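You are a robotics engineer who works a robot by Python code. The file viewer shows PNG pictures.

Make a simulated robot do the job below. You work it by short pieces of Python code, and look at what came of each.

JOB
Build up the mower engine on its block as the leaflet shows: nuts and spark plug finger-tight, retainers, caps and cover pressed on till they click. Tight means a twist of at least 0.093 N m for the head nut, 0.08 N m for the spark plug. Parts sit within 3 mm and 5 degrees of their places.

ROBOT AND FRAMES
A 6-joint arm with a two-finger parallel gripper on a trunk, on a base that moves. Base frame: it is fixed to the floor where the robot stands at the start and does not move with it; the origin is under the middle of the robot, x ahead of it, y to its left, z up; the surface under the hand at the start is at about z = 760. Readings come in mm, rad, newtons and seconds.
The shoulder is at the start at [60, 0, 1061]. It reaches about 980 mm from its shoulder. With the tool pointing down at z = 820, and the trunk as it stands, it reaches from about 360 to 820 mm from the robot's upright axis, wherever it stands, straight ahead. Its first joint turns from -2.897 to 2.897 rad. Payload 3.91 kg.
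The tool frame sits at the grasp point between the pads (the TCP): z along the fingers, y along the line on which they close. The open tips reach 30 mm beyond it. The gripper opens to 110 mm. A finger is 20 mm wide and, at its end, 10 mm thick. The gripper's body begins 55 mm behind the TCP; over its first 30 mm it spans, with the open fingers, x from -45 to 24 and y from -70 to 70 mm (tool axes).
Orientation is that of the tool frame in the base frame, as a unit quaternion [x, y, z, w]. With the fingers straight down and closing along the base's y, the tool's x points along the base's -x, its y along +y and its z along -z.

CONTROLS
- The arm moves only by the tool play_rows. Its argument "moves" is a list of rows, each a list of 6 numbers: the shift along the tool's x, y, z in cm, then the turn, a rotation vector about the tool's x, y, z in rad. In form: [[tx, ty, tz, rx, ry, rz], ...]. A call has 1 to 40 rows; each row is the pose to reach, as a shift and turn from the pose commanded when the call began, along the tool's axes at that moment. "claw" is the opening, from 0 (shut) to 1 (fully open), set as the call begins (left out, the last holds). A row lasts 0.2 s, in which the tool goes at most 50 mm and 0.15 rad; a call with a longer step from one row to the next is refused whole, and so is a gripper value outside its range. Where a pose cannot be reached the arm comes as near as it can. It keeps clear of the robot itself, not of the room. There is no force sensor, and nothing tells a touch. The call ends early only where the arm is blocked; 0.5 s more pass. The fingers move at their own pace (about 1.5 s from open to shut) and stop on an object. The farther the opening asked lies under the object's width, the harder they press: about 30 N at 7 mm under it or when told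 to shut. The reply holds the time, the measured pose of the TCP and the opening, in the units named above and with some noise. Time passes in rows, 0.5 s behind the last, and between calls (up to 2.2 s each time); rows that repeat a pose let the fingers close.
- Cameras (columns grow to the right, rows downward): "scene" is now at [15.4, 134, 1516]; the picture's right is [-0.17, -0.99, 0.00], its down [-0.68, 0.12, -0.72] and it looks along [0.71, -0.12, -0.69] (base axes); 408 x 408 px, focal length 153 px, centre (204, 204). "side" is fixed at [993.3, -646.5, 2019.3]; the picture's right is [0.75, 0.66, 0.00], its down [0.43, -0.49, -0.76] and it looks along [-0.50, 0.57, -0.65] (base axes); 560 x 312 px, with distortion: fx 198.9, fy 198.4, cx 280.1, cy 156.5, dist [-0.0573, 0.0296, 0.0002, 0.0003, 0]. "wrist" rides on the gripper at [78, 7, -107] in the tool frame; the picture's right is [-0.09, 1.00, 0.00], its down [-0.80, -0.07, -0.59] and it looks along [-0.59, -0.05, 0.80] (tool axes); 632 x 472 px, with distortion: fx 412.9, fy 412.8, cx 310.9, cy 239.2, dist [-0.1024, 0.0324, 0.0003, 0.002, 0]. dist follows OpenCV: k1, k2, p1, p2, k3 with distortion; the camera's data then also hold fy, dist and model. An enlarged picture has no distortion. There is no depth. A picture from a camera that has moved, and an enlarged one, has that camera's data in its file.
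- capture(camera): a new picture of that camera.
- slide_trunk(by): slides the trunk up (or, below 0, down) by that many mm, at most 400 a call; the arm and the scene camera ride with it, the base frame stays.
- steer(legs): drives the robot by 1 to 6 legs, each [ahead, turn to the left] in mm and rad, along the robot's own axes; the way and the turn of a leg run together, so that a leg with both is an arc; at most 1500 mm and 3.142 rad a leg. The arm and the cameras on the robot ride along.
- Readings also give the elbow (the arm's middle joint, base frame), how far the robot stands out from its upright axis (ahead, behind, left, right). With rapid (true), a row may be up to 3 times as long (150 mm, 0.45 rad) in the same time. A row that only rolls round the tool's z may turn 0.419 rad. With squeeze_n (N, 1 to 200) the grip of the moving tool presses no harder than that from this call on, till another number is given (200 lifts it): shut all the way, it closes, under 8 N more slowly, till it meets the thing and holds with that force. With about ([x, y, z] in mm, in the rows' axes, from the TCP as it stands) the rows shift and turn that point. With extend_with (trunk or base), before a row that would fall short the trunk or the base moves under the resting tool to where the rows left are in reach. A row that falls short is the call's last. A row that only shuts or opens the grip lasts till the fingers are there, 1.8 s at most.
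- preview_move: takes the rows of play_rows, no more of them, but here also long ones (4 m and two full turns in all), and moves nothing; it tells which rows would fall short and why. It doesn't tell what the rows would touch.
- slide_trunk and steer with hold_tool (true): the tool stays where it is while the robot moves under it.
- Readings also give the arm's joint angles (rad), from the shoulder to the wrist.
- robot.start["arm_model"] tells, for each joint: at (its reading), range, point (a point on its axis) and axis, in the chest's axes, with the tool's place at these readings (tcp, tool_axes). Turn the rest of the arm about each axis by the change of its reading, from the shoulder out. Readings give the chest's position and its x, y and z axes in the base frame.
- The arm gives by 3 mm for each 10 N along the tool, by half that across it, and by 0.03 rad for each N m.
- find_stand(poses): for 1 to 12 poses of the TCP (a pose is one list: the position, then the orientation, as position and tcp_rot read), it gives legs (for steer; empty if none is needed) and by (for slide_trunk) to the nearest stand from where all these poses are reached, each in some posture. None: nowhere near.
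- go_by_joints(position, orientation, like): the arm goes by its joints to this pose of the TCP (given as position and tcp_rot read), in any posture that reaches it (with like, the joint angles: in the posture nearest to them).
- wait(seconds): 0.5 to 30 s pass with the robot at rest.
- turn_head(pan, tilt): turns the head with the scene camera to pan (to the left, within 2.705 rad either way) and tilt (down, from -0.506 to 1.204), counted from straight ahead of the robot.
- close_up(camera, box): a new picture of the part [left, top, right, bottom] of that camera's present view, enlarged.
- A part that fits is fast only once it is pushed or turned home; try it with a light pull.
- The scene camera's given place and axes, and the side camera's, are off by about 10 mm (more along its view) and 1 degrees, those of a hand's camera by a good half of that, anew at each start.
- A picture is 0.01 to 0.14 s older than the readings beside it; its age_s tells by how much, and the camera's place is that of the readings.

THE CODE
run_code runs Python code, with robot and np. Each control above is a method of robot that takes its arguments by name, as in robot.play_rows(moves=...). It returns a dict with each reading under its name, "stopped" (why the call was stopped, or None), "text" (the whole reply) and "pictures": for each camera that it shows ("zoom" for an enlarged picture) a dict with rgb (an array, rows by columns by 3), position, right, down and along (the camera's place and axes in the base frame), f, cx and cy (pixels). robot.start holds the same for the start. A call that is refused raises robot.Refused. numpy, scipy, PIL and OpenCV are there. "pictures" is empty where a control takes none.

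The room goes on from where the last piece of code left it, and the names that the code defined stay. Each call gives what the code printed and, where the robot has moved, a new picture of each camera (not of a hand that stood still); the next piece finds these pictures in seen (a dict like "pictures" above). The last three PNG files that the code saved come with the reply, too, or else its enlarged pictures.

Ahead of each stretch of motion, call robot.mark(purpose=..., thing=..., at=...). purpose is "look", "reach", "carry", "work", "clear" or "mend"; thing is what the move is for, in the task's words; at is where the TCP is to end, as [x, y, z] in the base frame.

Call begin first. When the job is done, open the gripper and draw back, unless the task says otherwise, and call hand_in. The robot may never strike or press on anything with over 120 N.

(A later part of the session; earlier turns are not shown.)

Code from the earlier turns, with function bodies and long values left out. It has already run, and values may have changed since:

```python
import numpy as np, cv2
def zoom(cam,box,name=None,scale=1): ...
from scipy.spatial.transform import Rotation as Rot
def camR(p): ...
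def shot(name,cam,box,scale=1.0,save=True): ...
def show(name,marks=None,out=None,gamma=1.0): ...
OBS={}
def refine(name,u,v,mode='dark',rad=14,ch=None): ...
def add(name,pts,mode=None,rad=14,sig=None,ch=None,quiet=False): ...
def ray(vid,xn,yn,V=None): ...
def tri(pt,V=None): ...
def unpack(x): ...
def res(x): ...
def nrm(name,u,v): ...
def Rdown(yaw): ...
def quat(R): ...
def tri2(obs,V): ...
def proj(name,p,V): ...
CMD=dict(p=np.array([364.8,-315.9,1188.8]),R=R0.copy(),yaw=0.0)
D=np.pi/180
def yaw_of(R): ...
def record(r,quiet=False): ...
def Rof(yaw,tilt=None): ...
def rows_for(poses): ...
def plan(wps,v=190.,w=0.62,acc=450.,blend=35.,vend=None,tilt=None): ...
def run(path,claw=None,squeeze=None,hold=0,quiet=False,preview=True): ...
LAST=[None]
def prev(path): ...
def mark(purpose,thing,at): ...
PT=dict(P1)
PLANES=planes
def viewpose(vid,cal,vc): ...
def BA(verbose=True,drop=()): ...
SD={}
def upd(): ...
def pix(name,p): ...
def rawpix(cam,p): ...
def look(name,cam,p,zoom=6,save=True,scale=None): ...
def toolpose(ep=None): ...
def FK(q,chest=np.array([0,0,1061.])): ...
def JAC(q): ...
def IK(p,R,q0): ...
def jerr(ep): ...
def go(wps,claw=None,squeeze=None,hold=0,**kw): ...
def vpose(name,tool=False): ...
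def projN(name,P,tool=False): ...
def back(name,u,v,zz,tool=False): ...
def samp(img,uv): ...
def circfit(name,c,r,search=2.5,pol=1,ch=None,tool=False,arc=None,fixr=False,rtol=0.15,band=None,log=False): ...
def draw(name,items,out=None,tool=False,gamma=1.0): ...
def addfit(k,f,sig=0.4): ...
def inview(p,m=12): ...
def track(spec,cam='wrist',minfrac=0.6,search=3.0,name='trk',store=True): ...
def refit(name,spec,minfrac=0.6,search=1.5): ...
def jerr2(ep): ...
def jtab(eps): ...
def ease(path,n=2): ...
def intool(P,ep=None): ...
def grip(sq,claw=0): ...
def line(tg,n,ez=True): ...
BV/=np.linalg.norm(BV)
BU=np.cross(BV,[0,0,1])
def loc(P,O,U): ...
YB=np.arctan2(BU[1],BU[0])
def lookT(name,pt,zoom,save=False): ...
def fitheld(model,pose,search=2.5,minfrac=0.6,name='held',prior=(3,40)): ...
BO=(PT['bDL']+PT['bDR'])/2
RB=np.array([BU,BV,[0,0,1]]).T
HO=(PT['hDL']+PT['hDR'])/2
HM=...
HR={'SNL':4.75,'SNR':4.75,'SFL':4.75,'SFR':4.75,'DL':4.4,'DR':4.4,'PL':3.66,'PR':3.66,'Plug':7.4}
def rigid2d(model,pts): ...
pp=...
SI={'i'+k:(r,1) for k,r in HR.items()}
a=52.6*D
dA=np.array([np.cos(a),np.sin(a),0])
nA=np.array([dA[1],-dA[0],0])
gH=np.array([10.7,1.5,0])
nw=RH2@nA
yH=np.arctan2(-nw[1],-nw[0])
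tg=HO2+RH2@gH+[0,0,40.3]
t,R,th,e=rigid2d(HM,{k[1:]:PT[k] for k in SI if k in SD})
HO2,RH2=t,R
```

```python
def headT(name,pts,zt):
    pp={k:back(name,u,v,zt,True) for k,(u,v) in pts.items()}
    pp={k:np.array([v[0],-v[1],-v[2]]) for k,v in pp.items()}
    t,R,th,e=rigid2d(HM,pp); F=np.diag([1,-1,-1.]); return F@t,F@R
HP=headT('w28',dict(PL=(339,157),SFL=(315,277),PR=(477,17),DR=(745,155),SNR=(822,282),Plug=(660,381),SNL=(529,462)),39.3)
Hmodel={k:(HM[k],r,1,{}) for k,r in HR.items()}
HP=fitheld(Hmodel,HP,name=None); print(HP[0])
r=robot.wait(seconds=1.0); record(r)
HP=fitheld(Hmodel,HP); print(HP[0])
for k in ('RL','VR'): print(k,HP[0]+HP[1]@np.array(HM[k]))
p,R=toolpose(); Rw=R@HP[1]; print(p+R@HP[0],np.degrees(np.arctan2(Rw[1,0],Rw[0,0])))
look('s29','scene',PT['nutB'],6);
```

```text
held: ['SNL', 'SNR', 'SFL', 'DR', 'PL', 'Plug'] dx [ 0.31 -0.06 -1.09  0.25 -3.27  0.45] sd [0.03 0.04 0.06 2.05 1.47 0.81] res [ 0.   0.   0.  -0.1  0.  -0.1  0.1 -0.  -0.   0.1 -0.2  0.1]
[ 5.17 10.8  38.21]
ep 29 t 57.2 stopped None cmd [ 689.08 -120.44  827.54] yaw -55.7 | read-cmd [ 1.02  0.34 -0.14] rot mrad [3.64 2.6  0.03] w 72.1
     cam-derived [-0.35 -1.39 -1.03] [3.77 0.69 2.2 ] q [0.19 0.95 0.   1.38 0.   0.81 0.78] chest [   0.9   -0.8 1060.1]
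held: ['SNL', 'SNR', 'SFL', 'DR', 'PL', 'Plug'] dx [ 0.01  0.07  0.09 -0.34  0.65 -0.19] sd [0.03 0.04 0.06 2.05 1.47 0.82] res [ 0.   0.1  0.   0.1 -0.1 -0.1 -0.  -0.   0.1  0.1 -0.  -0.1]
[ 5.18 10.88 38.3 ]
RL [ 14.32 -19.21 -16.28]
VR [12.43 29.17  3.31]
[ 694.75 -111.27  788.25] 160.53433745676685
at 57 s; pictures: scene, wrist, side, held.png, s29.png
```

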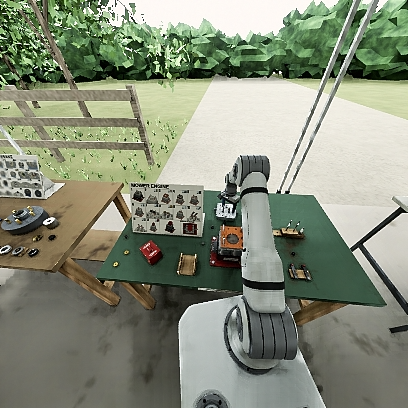

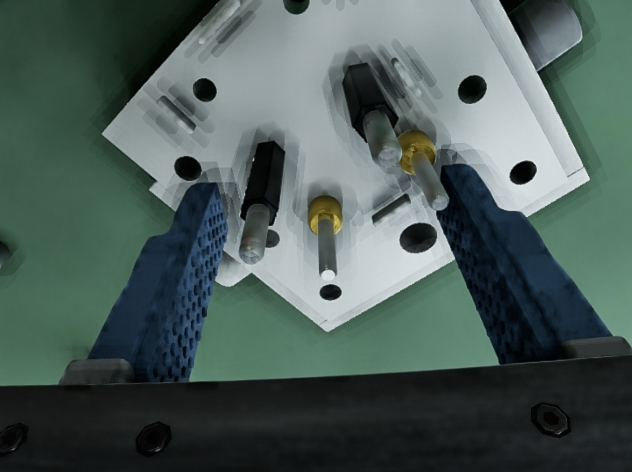

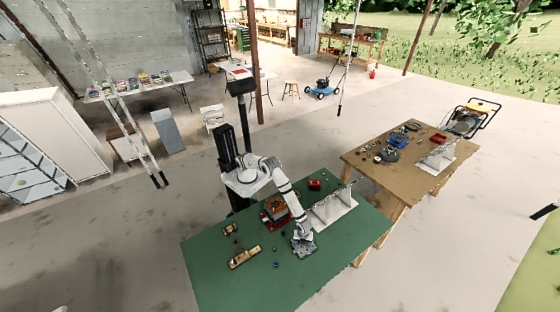

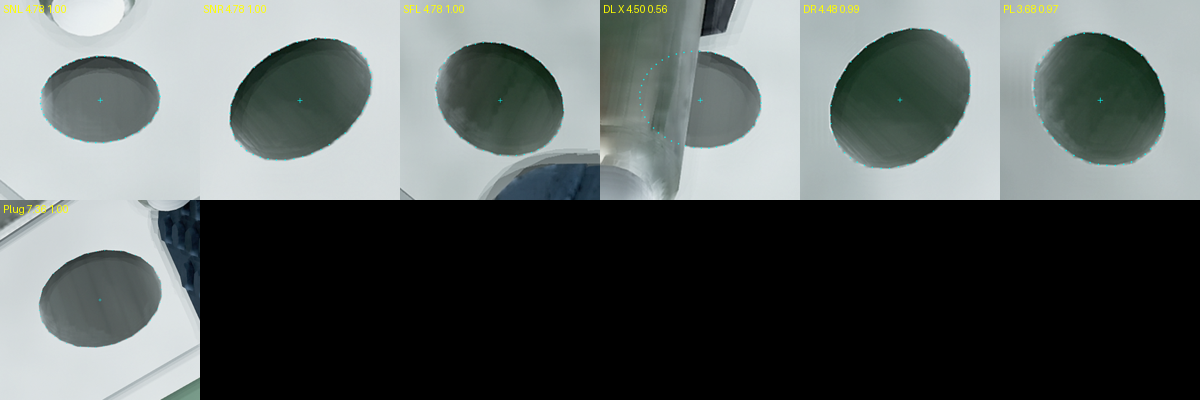

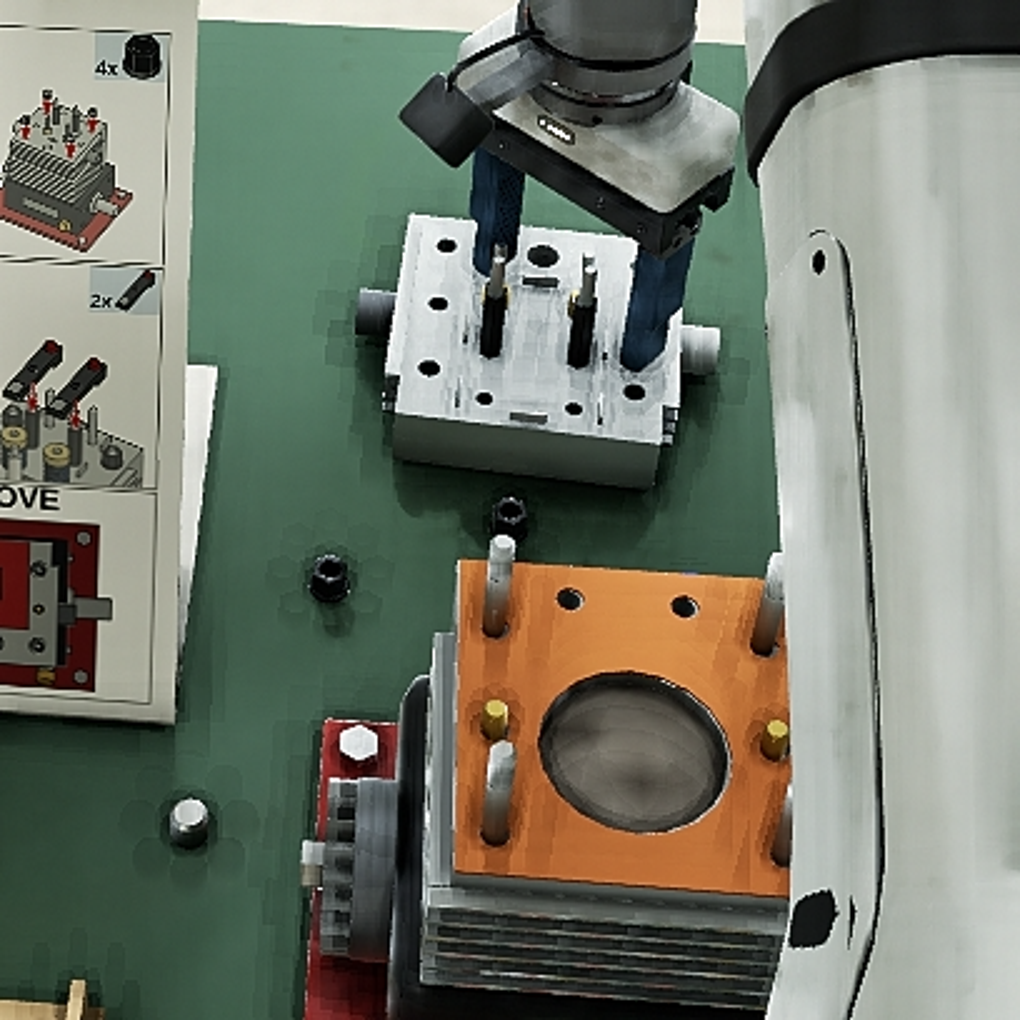

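```python
for key in [k for k in OBS if k[1][0]=='i' or k[0]==('wrist',27)]: del OBS[key]
BA(False)
p,R=toolpose(); HO2=p+R@HP[0]; th=np.arctan2(Rw[1,0],Rw[0,0]); RH2=Rot.from_euler('z',th).as_matrix()
nw=RH2@nA; yH=np.arctan2(-nw[1],-nw[0]); tg=HO2+RH2@gH+[0.3,0.7,0]; tg[2]=828.3; print(tg,yH/D)
mark('reach','cylinder head',tg)
pa=[(p_,CMD['yaw']+(yH-CMD['yaw'])*min(1,(i+1)/3),t_) for i,(p_,_,t_) in enumerate(line(tg,4))]
run(pa)
r=grip(200)
p1,R1=toolpose(); HP=(R1.T@(HO2-p1),R1.T@RH2)
HP=fitheld(Hmodel,HP,name=None,search=3.5); print(HP[0])
for k in ('RL','VR'): print(k,HP[0]+HP[1]@np.array(HM[k]))
HP0=HP
assert 52<r['width']<58
mark('carry','cylinder head',[417.5,-52.5,964])
run(ease(plan([(CMD['p']+[0,0,30],None)],v=50,acc=100),1))
HP=fitheld(Hmodel,HP,search=3.5); print(HP[0])
```

```text
[ 684.46 -108.41  828.3 ] -56.86566254323316
ep 30 t 58.3 stopped None cmd [ 684.46 -108.41  828.3 ] yaw -56.9 | read-cmd [-0.56  0.21  0.3 ] rot mrad [ 2.71  0.81 -0.13] w 72.1
     cam-derived [-0.74 -0.6  -0.09] [2.91 2.42 1.8 ] q [0.17 0.94 0.   1.41 0.   0.79 0.81] chest [   0.8   -0.8 1060.1]
ep 31 t 59.6 stopped None cmd [ 684.46 -108.41  828.3 ] yaw -56.9 | read-cmd [-0.56 -1.49  1.6 ] rot mrad [-0.15 -4.47  4.34] w 55.7
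     cam-derived [-0.42 -1.46  1.93] [ 1.96 -1.84  2.74] q [0.17 0.94 0.   1.41 0.   0.79 0.81] chest [   0.5   -0.7 1060.1]
held: ['SNL', 'SNR', 'SFL', 'SFR', 'DR', 'PL', 'PR', 'Plug'] dx [ 0.15 -0.53 -1.25  0.98  1.58  4.14] sd [0.03 0.02 0.06 1.27 1.35 0.46] res [-0.  -0.1 -0.   0.2  0.   0.3 -0.  -0.  -0.1  0.1  0.2  0.  -0.  -0.3  0.1 -0.1]
[-6.91  7.55 40.75]
RL [  1.56 -22.47 -13.97]
VR [ 0.49 25.86  5.81]
ep 32 t 62.0 stopped None cmd [ 684.46 -108.41  858.3 ] yaw -56.9 | read-cmd [-0.16  1.41  1.4 ] rot mrad [1.9  3.52 0.82] w 55.7
     cam-derived [-0.61 -2.31 -0.57] [1.85 3.92 1.66] q [0.17 0.89 0.   1.42 0.   0.84 0.82] chest [   0.8   -0.2 1059.9]
held: ['SNL', 'SNR', 'SFL', 'SFR', 'DR', 'PL', 'PR', 'Plug'] dx [-0.08  0.01  0.03 -1.46 -2.76  0.91] sd [0.03 0.02 0.06 1.25 1.35 0.46] res [-0.2 -0.   0.1  0.  -0.   0.1 -0.1  0.  -0.1  0.1  0.2  0.1  0.  -0.2  0.1 -0.1]
[-6.99  7.56 40.78]
at 62 s; pictures: scene, wrist, side, held.png
```

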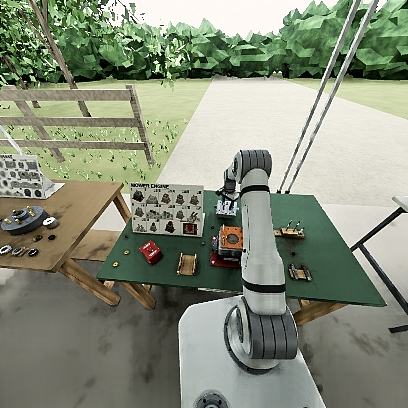

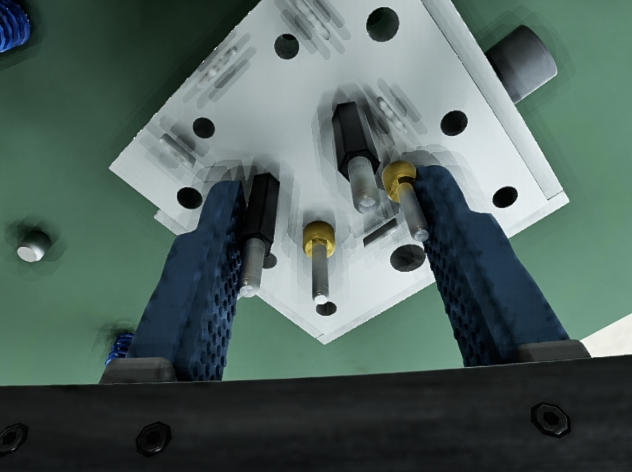

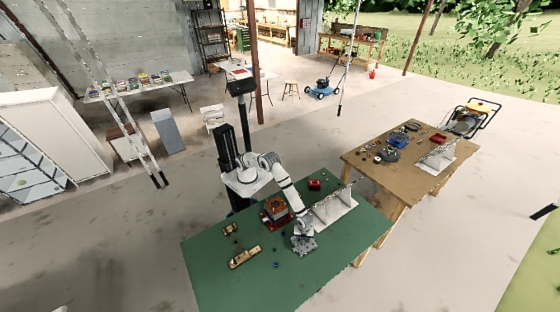

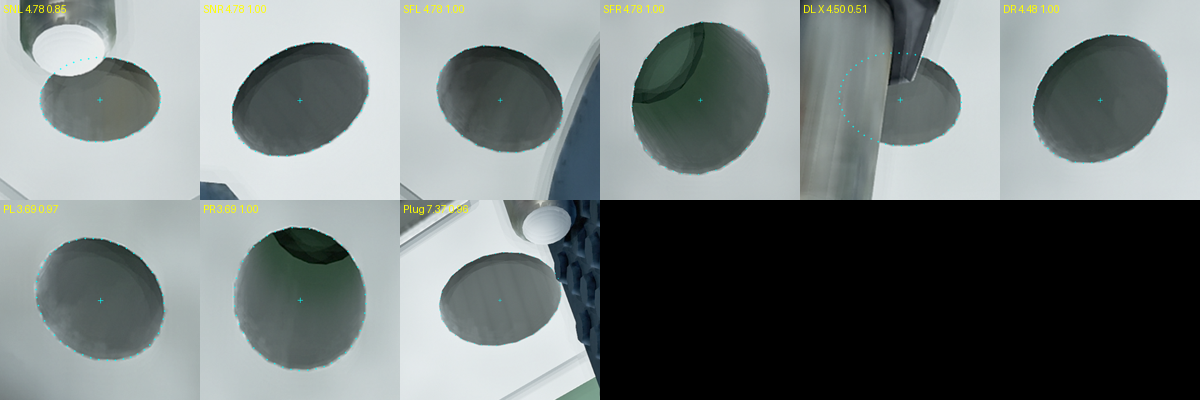

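```python
def blockframe():
    global BO,BU,BV,RB,YB
    M={'bDL':(0,44,0),'bDR':(0,-44,0),'bPL':(54,19,0),'bPR':(54,-19,0),'bSNL':(-38,44,46),'bSNR':(-38,-44,46),'bSFL':(40,44,46),'bSFR':(40,-44,46)}
    BO,RB,YB,e=rigid2d(M,{k:PT[k] for k in M}); BU,BV=RB[:,0],RB[:,1]; return BO,YB/D,e
print(blockframe())
def B(u,v,z): return BO+RB@np.array([u,v,z],float)
Rt=RB@HP[1].T; yF=yaw_of(Rt); tilt=Rot.from_matrix(Rt@Rdown(yF).T).as_rotvec(); print(yF/D,tilt*1000)
pF=B(0,0,31.5)-Rt@HP[0]; print(pF)
c=CMD['p'].copy(); tg=pF+[0,0,46-1.5+7]
pa=ease(plan([([c[0],c[1],900],CMD['yaw']+5*D),([c[0]-30,c[1]+6,1040],CMD['yaw']+60*D),([tg[0],tg[1],1040],yF),(tg,yF)],blend=[20,40,8],w=0.7,v=160,acc=250,tilt=tilt),3)
print(len(pa),prev(pa))
run(pa,hold=1)
HP=fitheld(Hmodel,HP,search=2); print(HP[0])
shot('w33','wrist',[0,0,632,472],1.6)
look('s33','scene',B(0,0,50),6);
```

```text
(array([407.18, -51.35, 893.94]), np.float64(-14.89561560911646), np.float64(0.06358413557015297))
128.15056603550707 [-2.73  0.57  0.  ]
[417.46 -52.06 966.22]
31 would fall short: row 26, 27, 28, 29, 30, 31 (row 26: joint 6 at its end (1 is at the shoulder); short by 2.0 mm and 0.89 rad; another posture of the arm reaches the last pose; with extend_with the robot looks for a place from which the rows are in reach)
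ep 33 t 68.5 stopped None cmd [ 417.46  -52.06 1017.72] yaw 128.2 | read-cmd [ 0.54 -1.24  0.68] rot mrad [-0.82 -3.29 -1.78] w 55.7
     cam-derived [-1.73  0.18  0.13] [-2.1  -3.69 -0.87] q [ 0.14  0.08  0.    2.27 -0.01  0.79 -2.37] chest [   0.4   -0.1 1059.9]
held: ['SNL', 'SNR', 'SFL', 'SFR', 'DR', 'PL', 'PR', 'Plug'] dx [ 0.1  -0.02 -0.05  0.59 -0.46  0.11] sd [0.03 0.02 0.06 1.28 1.37 0.47] res [ 0.1 -0.   0.2  0.1 -0.2  0.1 -0.2  0.1 -0.2  0.3  0.1  0.1  0.2 -0.4  0.1 -0.4]
[-6.89  7.54 40.72]
at 69 s; pictures: scene, wrist, side, held.png, w33.png, s33.png
```

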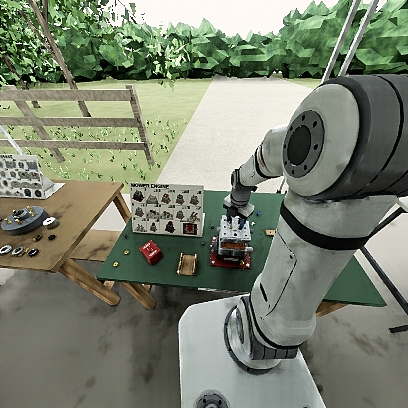

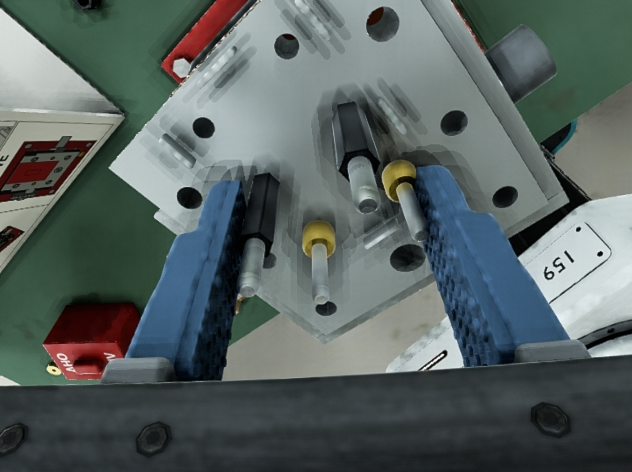

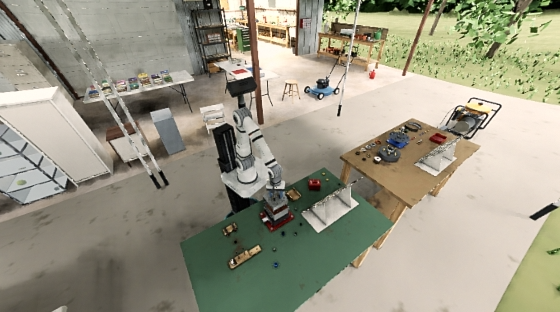

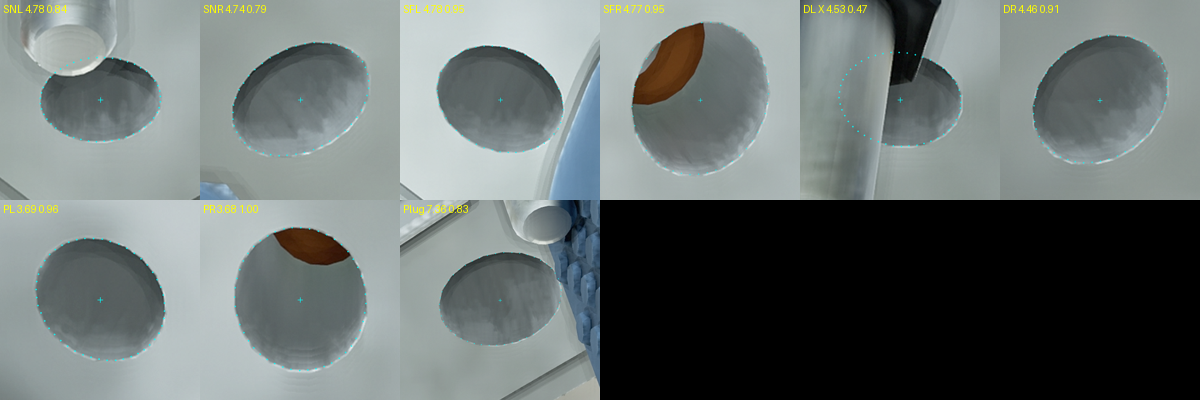

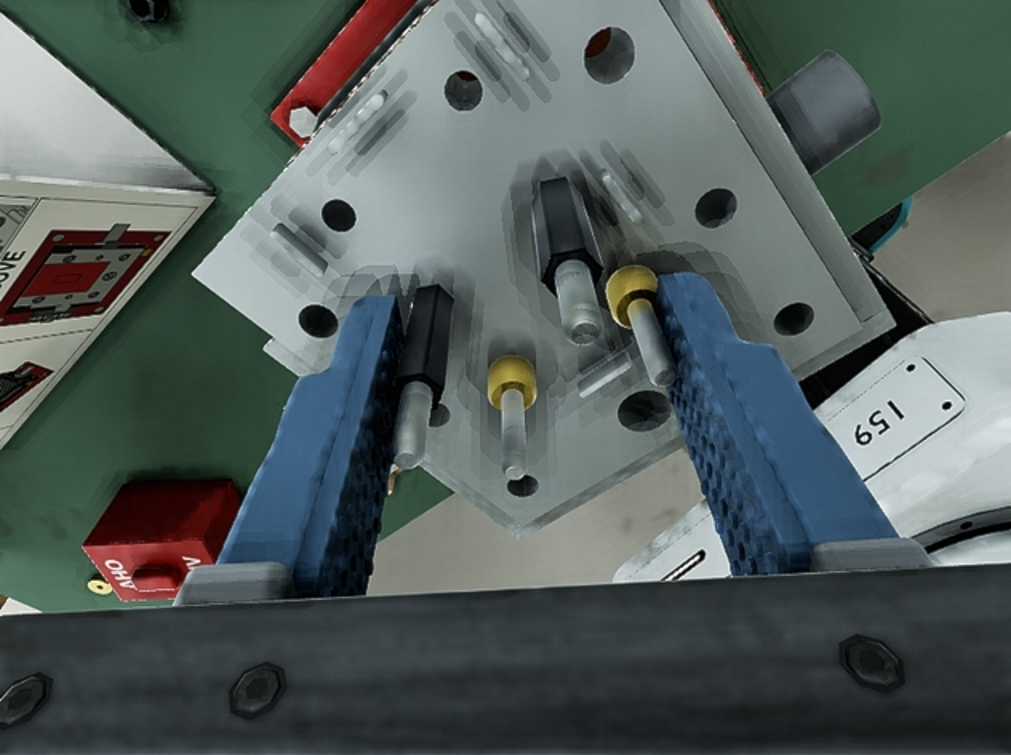

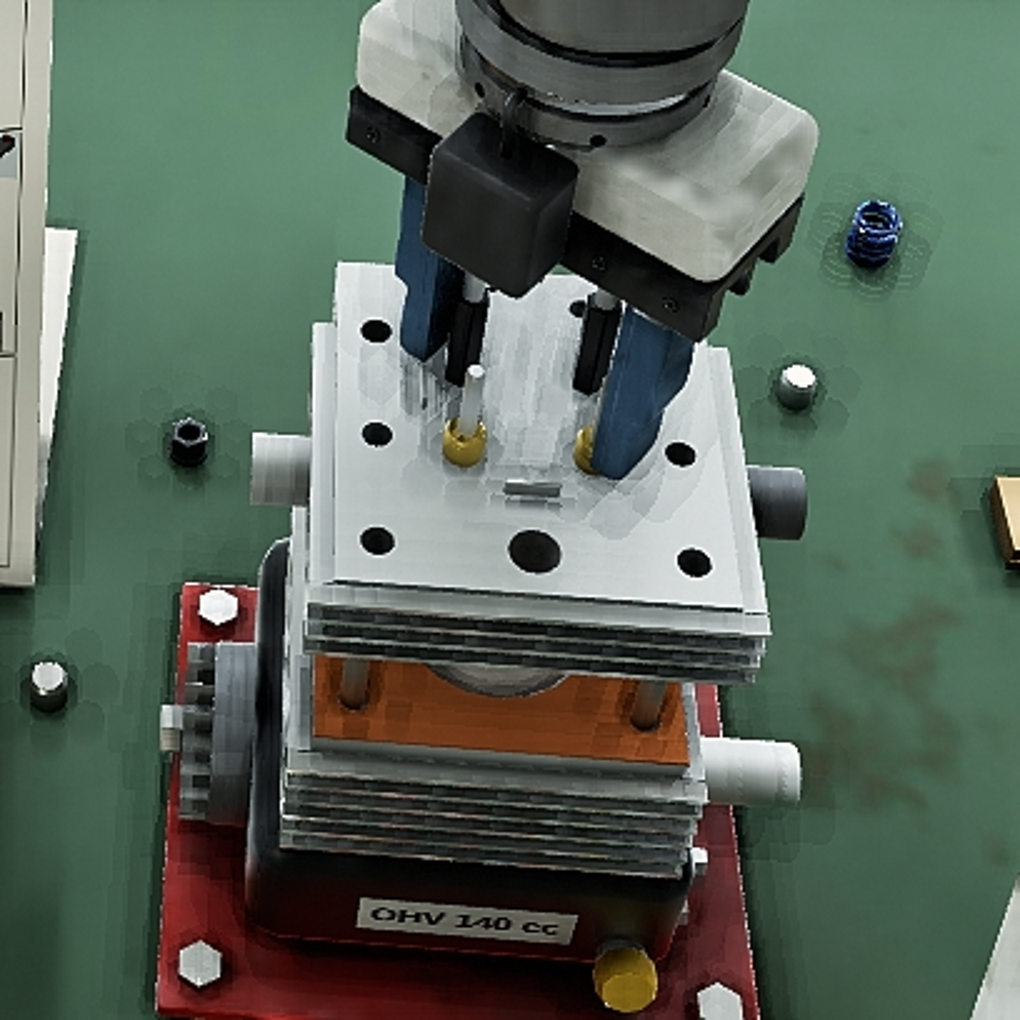

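```python
def rows_for(poses):
    out=[]; last=np.zeros(3)
    for p,R in poses:
        rv=Rot.from_matrix(CMD['R'].T@R).as_rotvec(); a=np.linalg.norm(rv)
        if a>1e-6:
            alt=[rv*(a+2*np.pi*k)/a for k in (-1,0,1)]; rv=min(alt,key=lambda w:np.linalg.norm(w-last))
        last=rv; out.append([float(v) for v in list(CMD['R'].T@(p-CMD['p'])/10)+list(rv)])
    return out
add('s33',dict(boltFL=(218,606),boltNL=(200,963)),'bright',22,ch=[0,.5,.5])
add('s_blk',dict(boltFL=(139,425),boltNL=(121,781),boltNR=(641,824)),'bright',22,ch=[0,.5,.5])
add('s33',dict(cap1=(799,377),cap2=(48,675)),'bright',14)
add('s_blk',dict(cap1=(720,196)),'bright',14); add('s_gas',dict(cap2=(765,316)),'bright',16)
add('s33',dict(bCNL=(312,736)),sig=3) if False else None
look('w33a','wrist',PT['boltFL'],6); look('w33b','wrist',PT['bSFR'],6); look('w33c','wrist',PT['cv2'],3.5)
BA(False)
p,R=toolpose()
def headw(k,dz=0): 
    p,R=toolpose(); return p+R@(HP[0]+HP[1]@(np.array(HM[k])+[0,0,dz]))
for k in ('SNL','SNR','DL','DR','SFL','Plug'):
    f=circfit('s33',headw(k),HR[k],search=3,pol=1); print(k,'scene',f['c']-B(*HM[k]),'wristpose',headw(k)-B(*HM[k]))
draw('w33b',[(PT['bSFR'],2.7),(PT['bSFR']-[0,0,1.3],4),(HP[0]+HP[1]@np.array([40,-44,-30]),4.77,True)],gamma=0.7)
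show('w33a',dict(b=pix('w33a',PT['boltFL']))); show('w33c',{k:pix('w33c',PT[k]) for k in ('cv1','cv2','cv3','cv4','ret1','ret2')})
```

```text
SNL scene [-1.1  -0.84 82.98] wristpose [-1.44  0.07 82.98]
SNR scene [-1.35 -0.85 83.01] wristpose [-1.53  0.09 83.01]
DL scene [-1.18 -0.95 83.13] wristpose [-1.45  0.03 83.13]
DR scene [-1.42 -0.86 83.16] wristpose [-1.54  0.05 83.16]
SFL scene [-1.29 -0.95 83.3 ] wristpose [-1.47 -0.01 83.3 ]
Plug scene [-1.17 -0.79 82.99] wristpose [-1.49  0.08 82.99]
at 69 s; pictures: w33b.png, w33a.png, w33c.png
```

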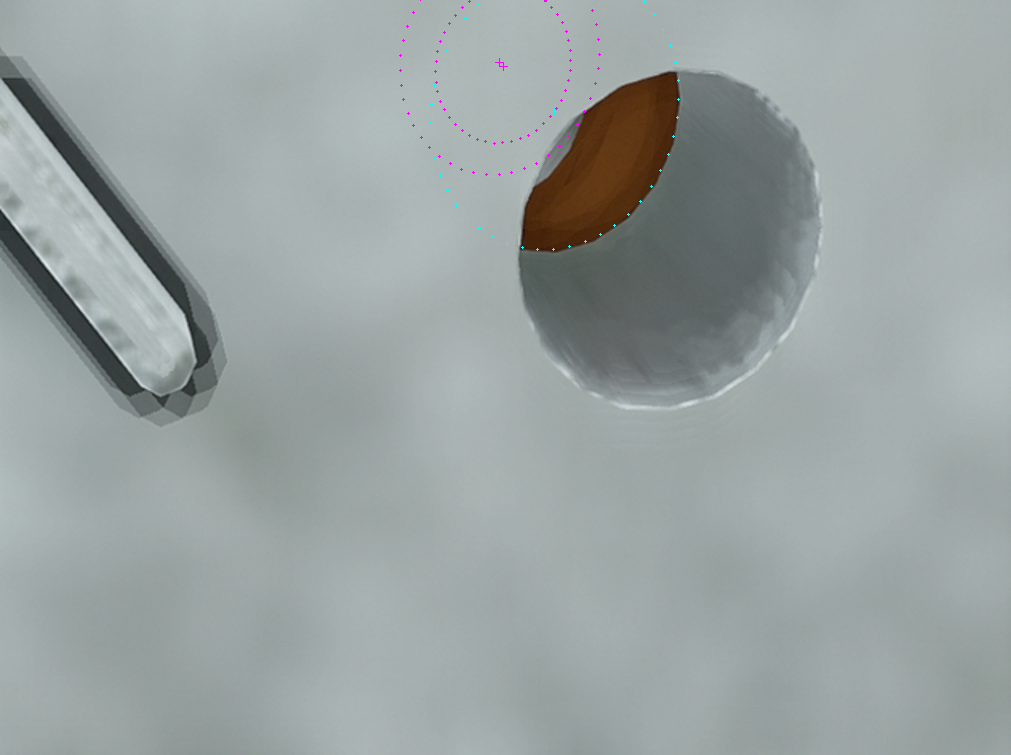

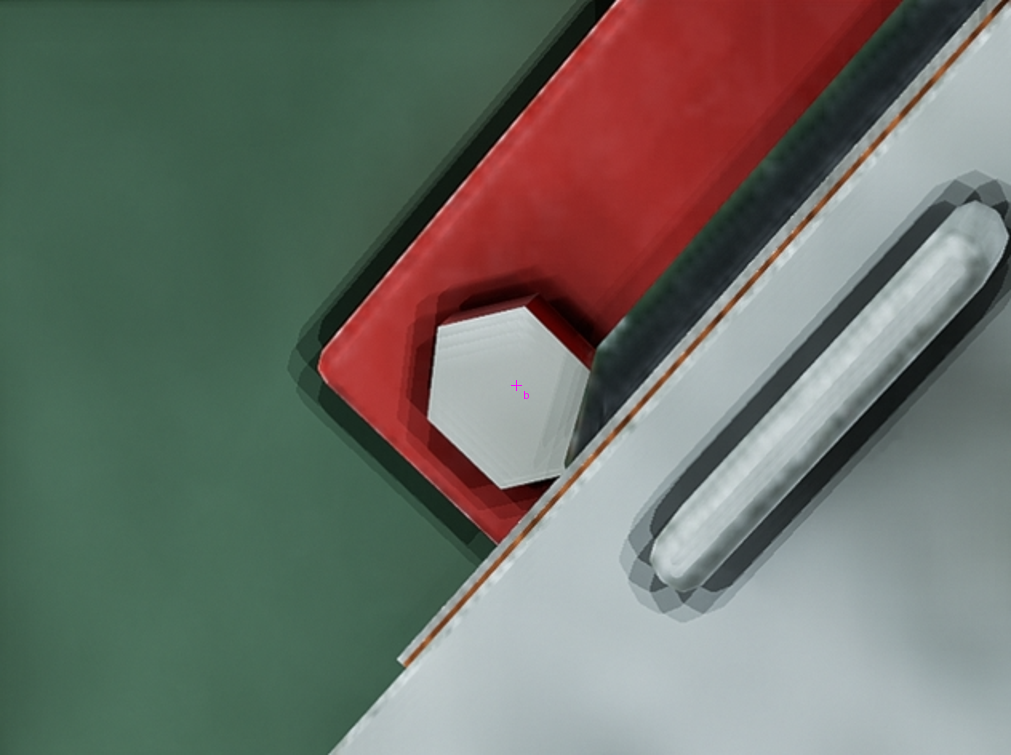

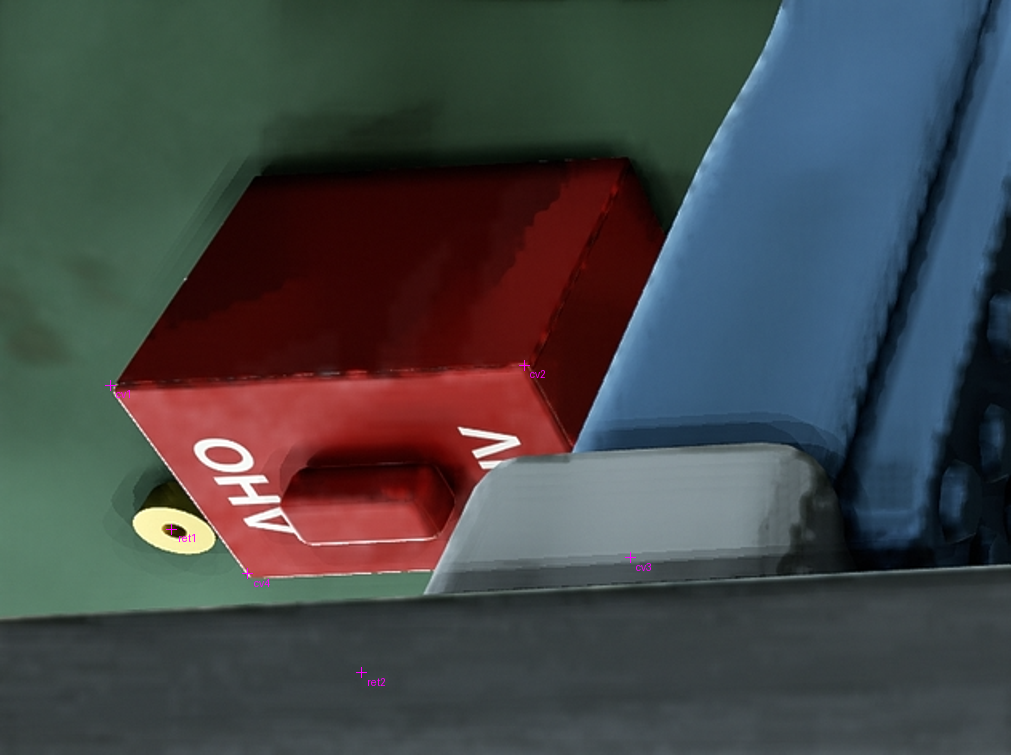

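```python
add('w33a',dict(boltFL=(514,397),bCFL=(397,659)),sig=3)
add('w33c',dict(ret1=(174,530),cv1=(113,387),cv2=(528,366),cv4=(251,578)),sig=3)
c=CMD['p'].copy(); y,tl=CMD['yaw'],CMD['tilt']; dxy=np.array([0.75,0.5,0])
mark('work','cylinder head',pF)
run([(c+dxy*min(1,(i+1)/2)+[0,0,dz],y,tl) for i,dz in enumerate((-1,-3,-5,-6.7,-8.2,-9.7,-11.2,-12.4,-13,-13.1))],hold=1)
HP=fitheld(Hmodel,HP,search=2,name=None); print(HP[0])
look('s34','scene',B(0,0,50),6)
add('s34',dict(boltFL=pix('s34',PT['boltFL']),boltNL=pix('s34',PT['boltNL'])),'bright',22,ch=[0,.5,.5]); BA(False)
for k in ('SNL','SNR','DL','DR'):
    f=circfit('s34',headw(k),HR[k],search=3,pol=1); print(k,'scene',f['c']-B(*HM[k]),'wristpose',headw(k)-B(*HM[k]))
look('w34b','wrist',PT['bSFR'],6); draw('w34b',[(PT['bSFR'],2.7),(PT['bSFR']-[0,0,1.3],4)],gamma=0.7);
```

```text
ep 34 t 70.8 stopped None cmd [ 418.21  -51.56 1004.62] yaw 128.2 | read-cmd [ 0.39 -0.64 -0.92] rot mrad [ 0.05 -1.49 -1.78] w 55.7
     cam-derived [-3.2  -0.95  0.  ] [-2.2   0.45 -2.76] q [ 0.14  0.11  0.    2.28 -0.01  0.75 -2.37] chest [   0.5   -0.1 1059.9]
held: ['SNL', 'SNR', 'SFL', 'SFR', 'DR', 'PL', 'PR', 'Plug'] dx [-0.03 -0.    0.03 -0.51 -0.13 -0.04] sd [0.03 0.02 0.06 1.28 1.37 0.48] res [ 0.1  0.1  0.1  0.  -0.2 -0.  -0.3  0.2  0.1  0.1 -0.  -0.   0.3 -0.1 -0.1 -0.3]
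[-6.91  7.53 40.76]
SNL scene [-1.13  0.12 69.86] wristpose [-2.25 -0.48 69.86]
SNR scene [-1.38  0.22 70.02] wristpose [-2.49 -0.41 70.02]
DL scene [-1.08  0.03 69.85] wristpose [-2.28 -0.58 69.85]
DR scene [-1.31  0.09 70.01] wristpose [-2.52 -0.52 70.01]
at 71 s; pictures: scene, wrist, side, s34.png, w34b.png
```

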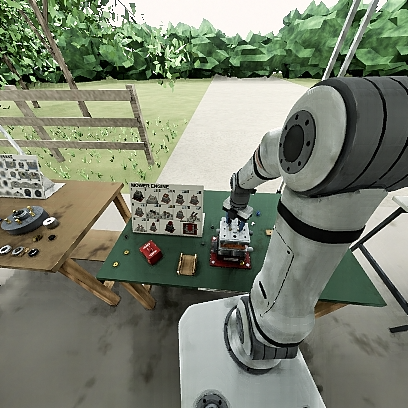

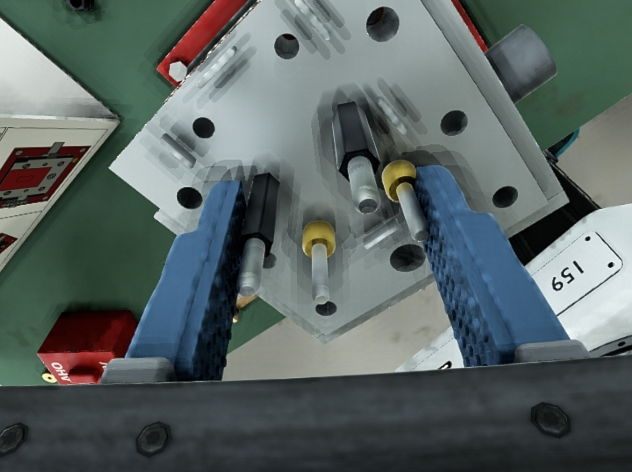

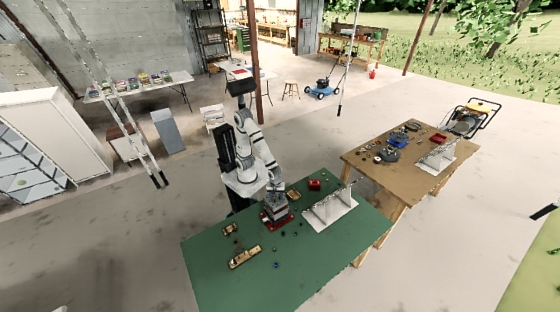

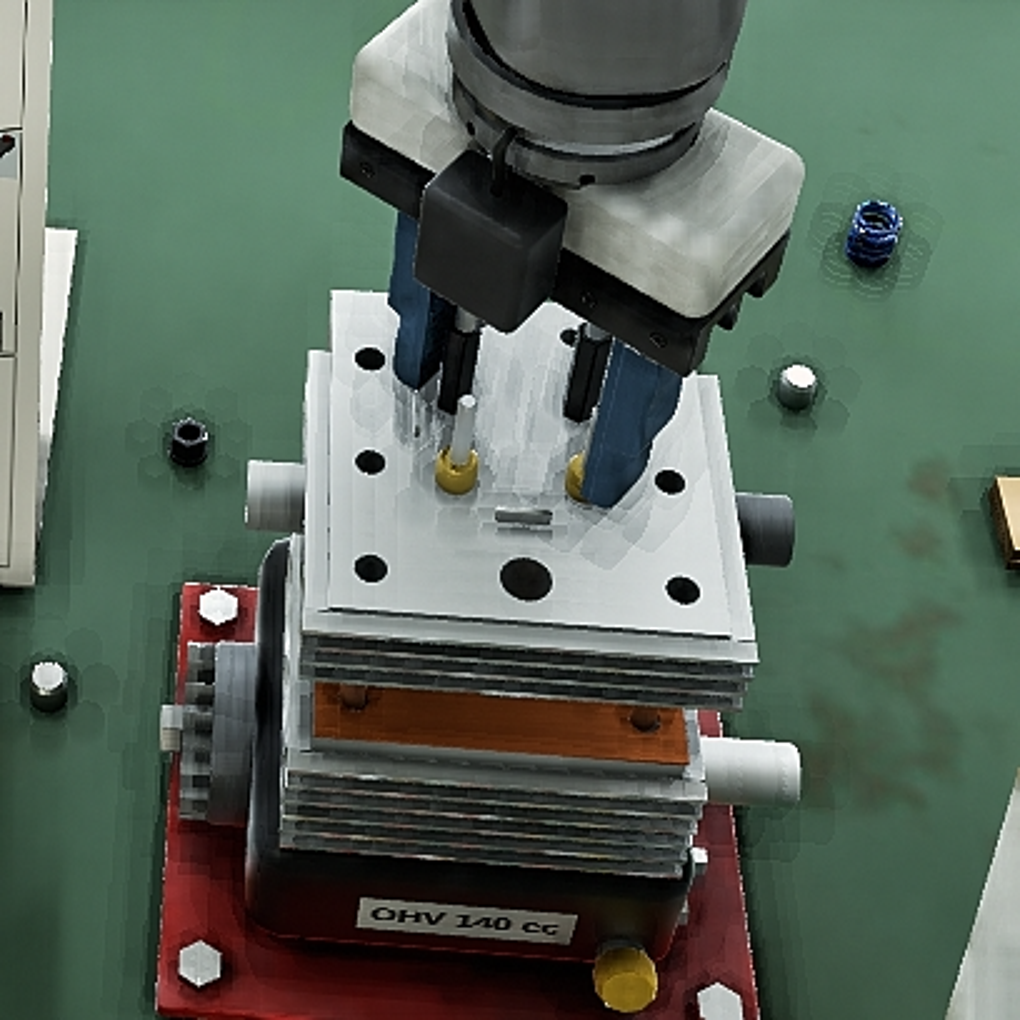

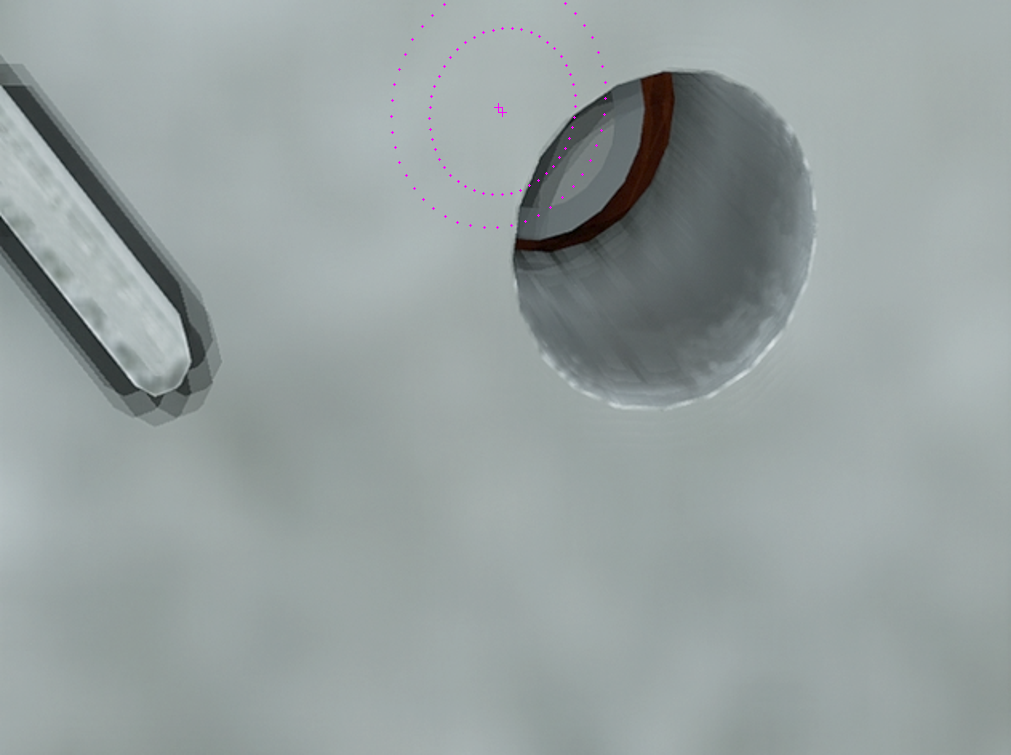

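```python
c=CMD['p'].copy(); t1=np.array([c[0]+0.3,c[1],965.0])
run(line(t1,12),hold=1)
HP=fitheld(Hmodel,HP,search=2.5,name=None); print(HP[0])
SO={'bSFR':(2.7,0,dict(fixr=True,search=3)),'bSFL':(2.7,0,dict(fixr=True,search=3)),'bSNR':(2.7,0,dict(fixr=True,search=3))}
track(SO,minfrac=0.5); BA(False); jtab([35])
for k in ('SNL','SNR','SFL','SFR'): print(k,headw(k)-B(*HM[k]))
look('s35','scene',B(0,0,50),6);
```

```text
ep 35 t 73.5 stopped None cmd [418.51 -51.56 965.  ] yaw 128.2 | read-cmd [ 0.59 -0.54  1.2 ] rot mrad [ 0.05 -1.49 -1.78] w 55.7
     cam-derived [-2.13 -1.    1.42] [-1.19 -1.04 -1.31] q [ 0.14  0.19  0.    2.32 -0.01  0.64 -2.37] chest [   0.3   -0.1 1060. ]
held: ['SNR', 'SFL', 'DR', 'PL', 'PR', 'Plug'] dx [ 0.03 -0.   -0.07  0.07 -1.18 -0.03] sd [0.04 0.03 0.07 1.67 2.38 0.65] res [ 0.2 -0.5 -0.2 -0.7 -0.2  0.2 -0.   0.5  0.2 -0.   0.1  0.3]
[-6.89  7.53 40.69]
   bSFR d [ 2.96 -1.41] r 2.70 frac 0.33 rms 0.053 g 100 REJECT
   bSFL d [-0.8  0.1] r 2.70 frac 0.95 rms 0.022 g 54 
   bSNR d [-0.97 -0.21] r 2.70 frac 0.71 rms 0.028 g 48 
35 dq [   0   81   39   -1 -120    1] err [ 2.1 -5.7  3.7 -2.1  0.7  1.9] xyz [-1.52 -0.83  1.14]
SNL [-0.22 -0.36 31.49]
SNR [-0.42 -0.31 31.49]
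SFL [-0.27 -0.54 31.5 ]
SFR [-0.46 -0.49 31.49]
at 74 s; pictures: scene, wrist, side, trk.png, s35.png
```

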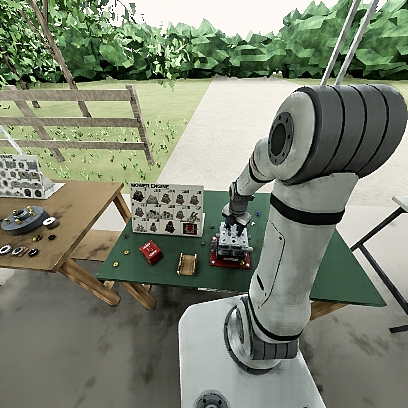

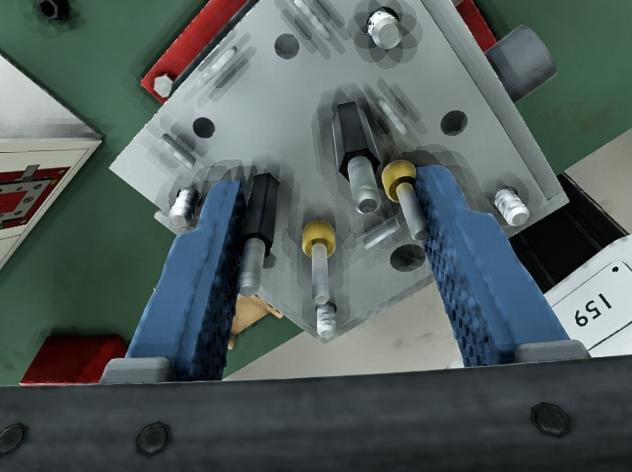

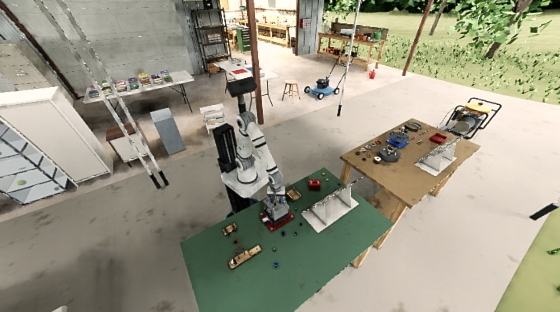

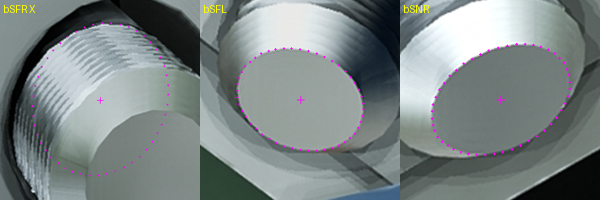

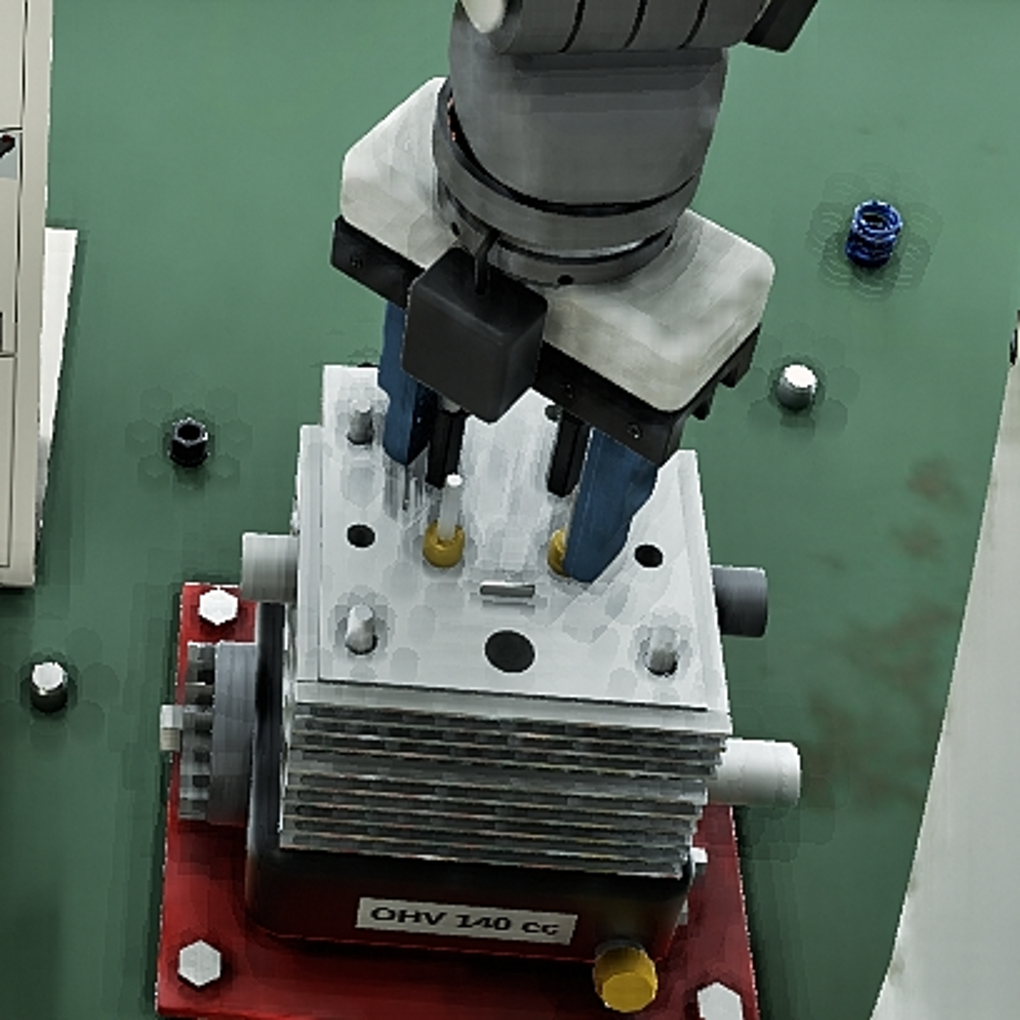

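```python
mark('clear','cylinder head',CMD['p']+[0,0,60])
run([(CMD['p']+[0,0,1],CMD['yaw'],CMD['tilt'])]*2,claw=68)
HP=fitheld(Hmodel,HP,search=2.5,name=None)
track({'bSFL':(2.7,0,dict(fixr=True)),'bSNR':(2.7,0,dict(fixr=True)),'bSNL':(2.7,0,dict(fixr=True))},minfrac=0.5,name=None); BA(False)
for k in ('SNL','SNR','SFL','SFR'): print(k,headw(k)-B(*HM[k]))
shot('s36l','scene',[110,165,230,285],2.5); shot('d36l','side',[275,165,375,262],2)
look('w36n','wrist',PT['nutA'],6); show('w36n',gamma=0.5)
```

```text
ep 36 t 74.3 stopped None cmd [418.51 -51.56 966.  ] yaw 128.2 | read-cmd [-1.71  1.56 -0.6 ] rot mrad [ 0.05 -1.49  0.02] w 67.8
     cam-derived [-2.69  1.19  0.62] [ 0.29 -0.96 -2.11] q [ 0.14  0.19  0.    2.32 -0.01  0.63 -2.37] chest [  -0.9   -1.2 1061.6]
held: ['SNR', 'DR', 'PL', 'PR', 'Plug'] dx [ 1.14  0.36 -0.42 -1.25  0.05  0.17] sd [0.04 0.03 0.1  2.27 2.44 0.74] res [ 0.4 -0.3 -0.3  0.4  0.   0.1  0.1 -0.3 -0.2  0. ]
   bSFL d [-0.87  1.74] r 2.70 frac 0.50 rms 0.016 g 63 
   bSNR d [-1.59  1.24] r 2.70 frac 0.51 rms 0.021 g 38 
   bSNL d [-1.5   1.99] r 2.70 frac 0.84 rms 0.017 g 33 
SNL [-0.24 -0.42 31.56]
SNR [-0.44 -0.37 31.58]
SFL [-0.29 -0.6  31.54]
SFR [-0.49 -0.55 31.56]
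at 74 s; pictures: scene, wrist, side, s36l.png, d36l.png, w36n.png
```

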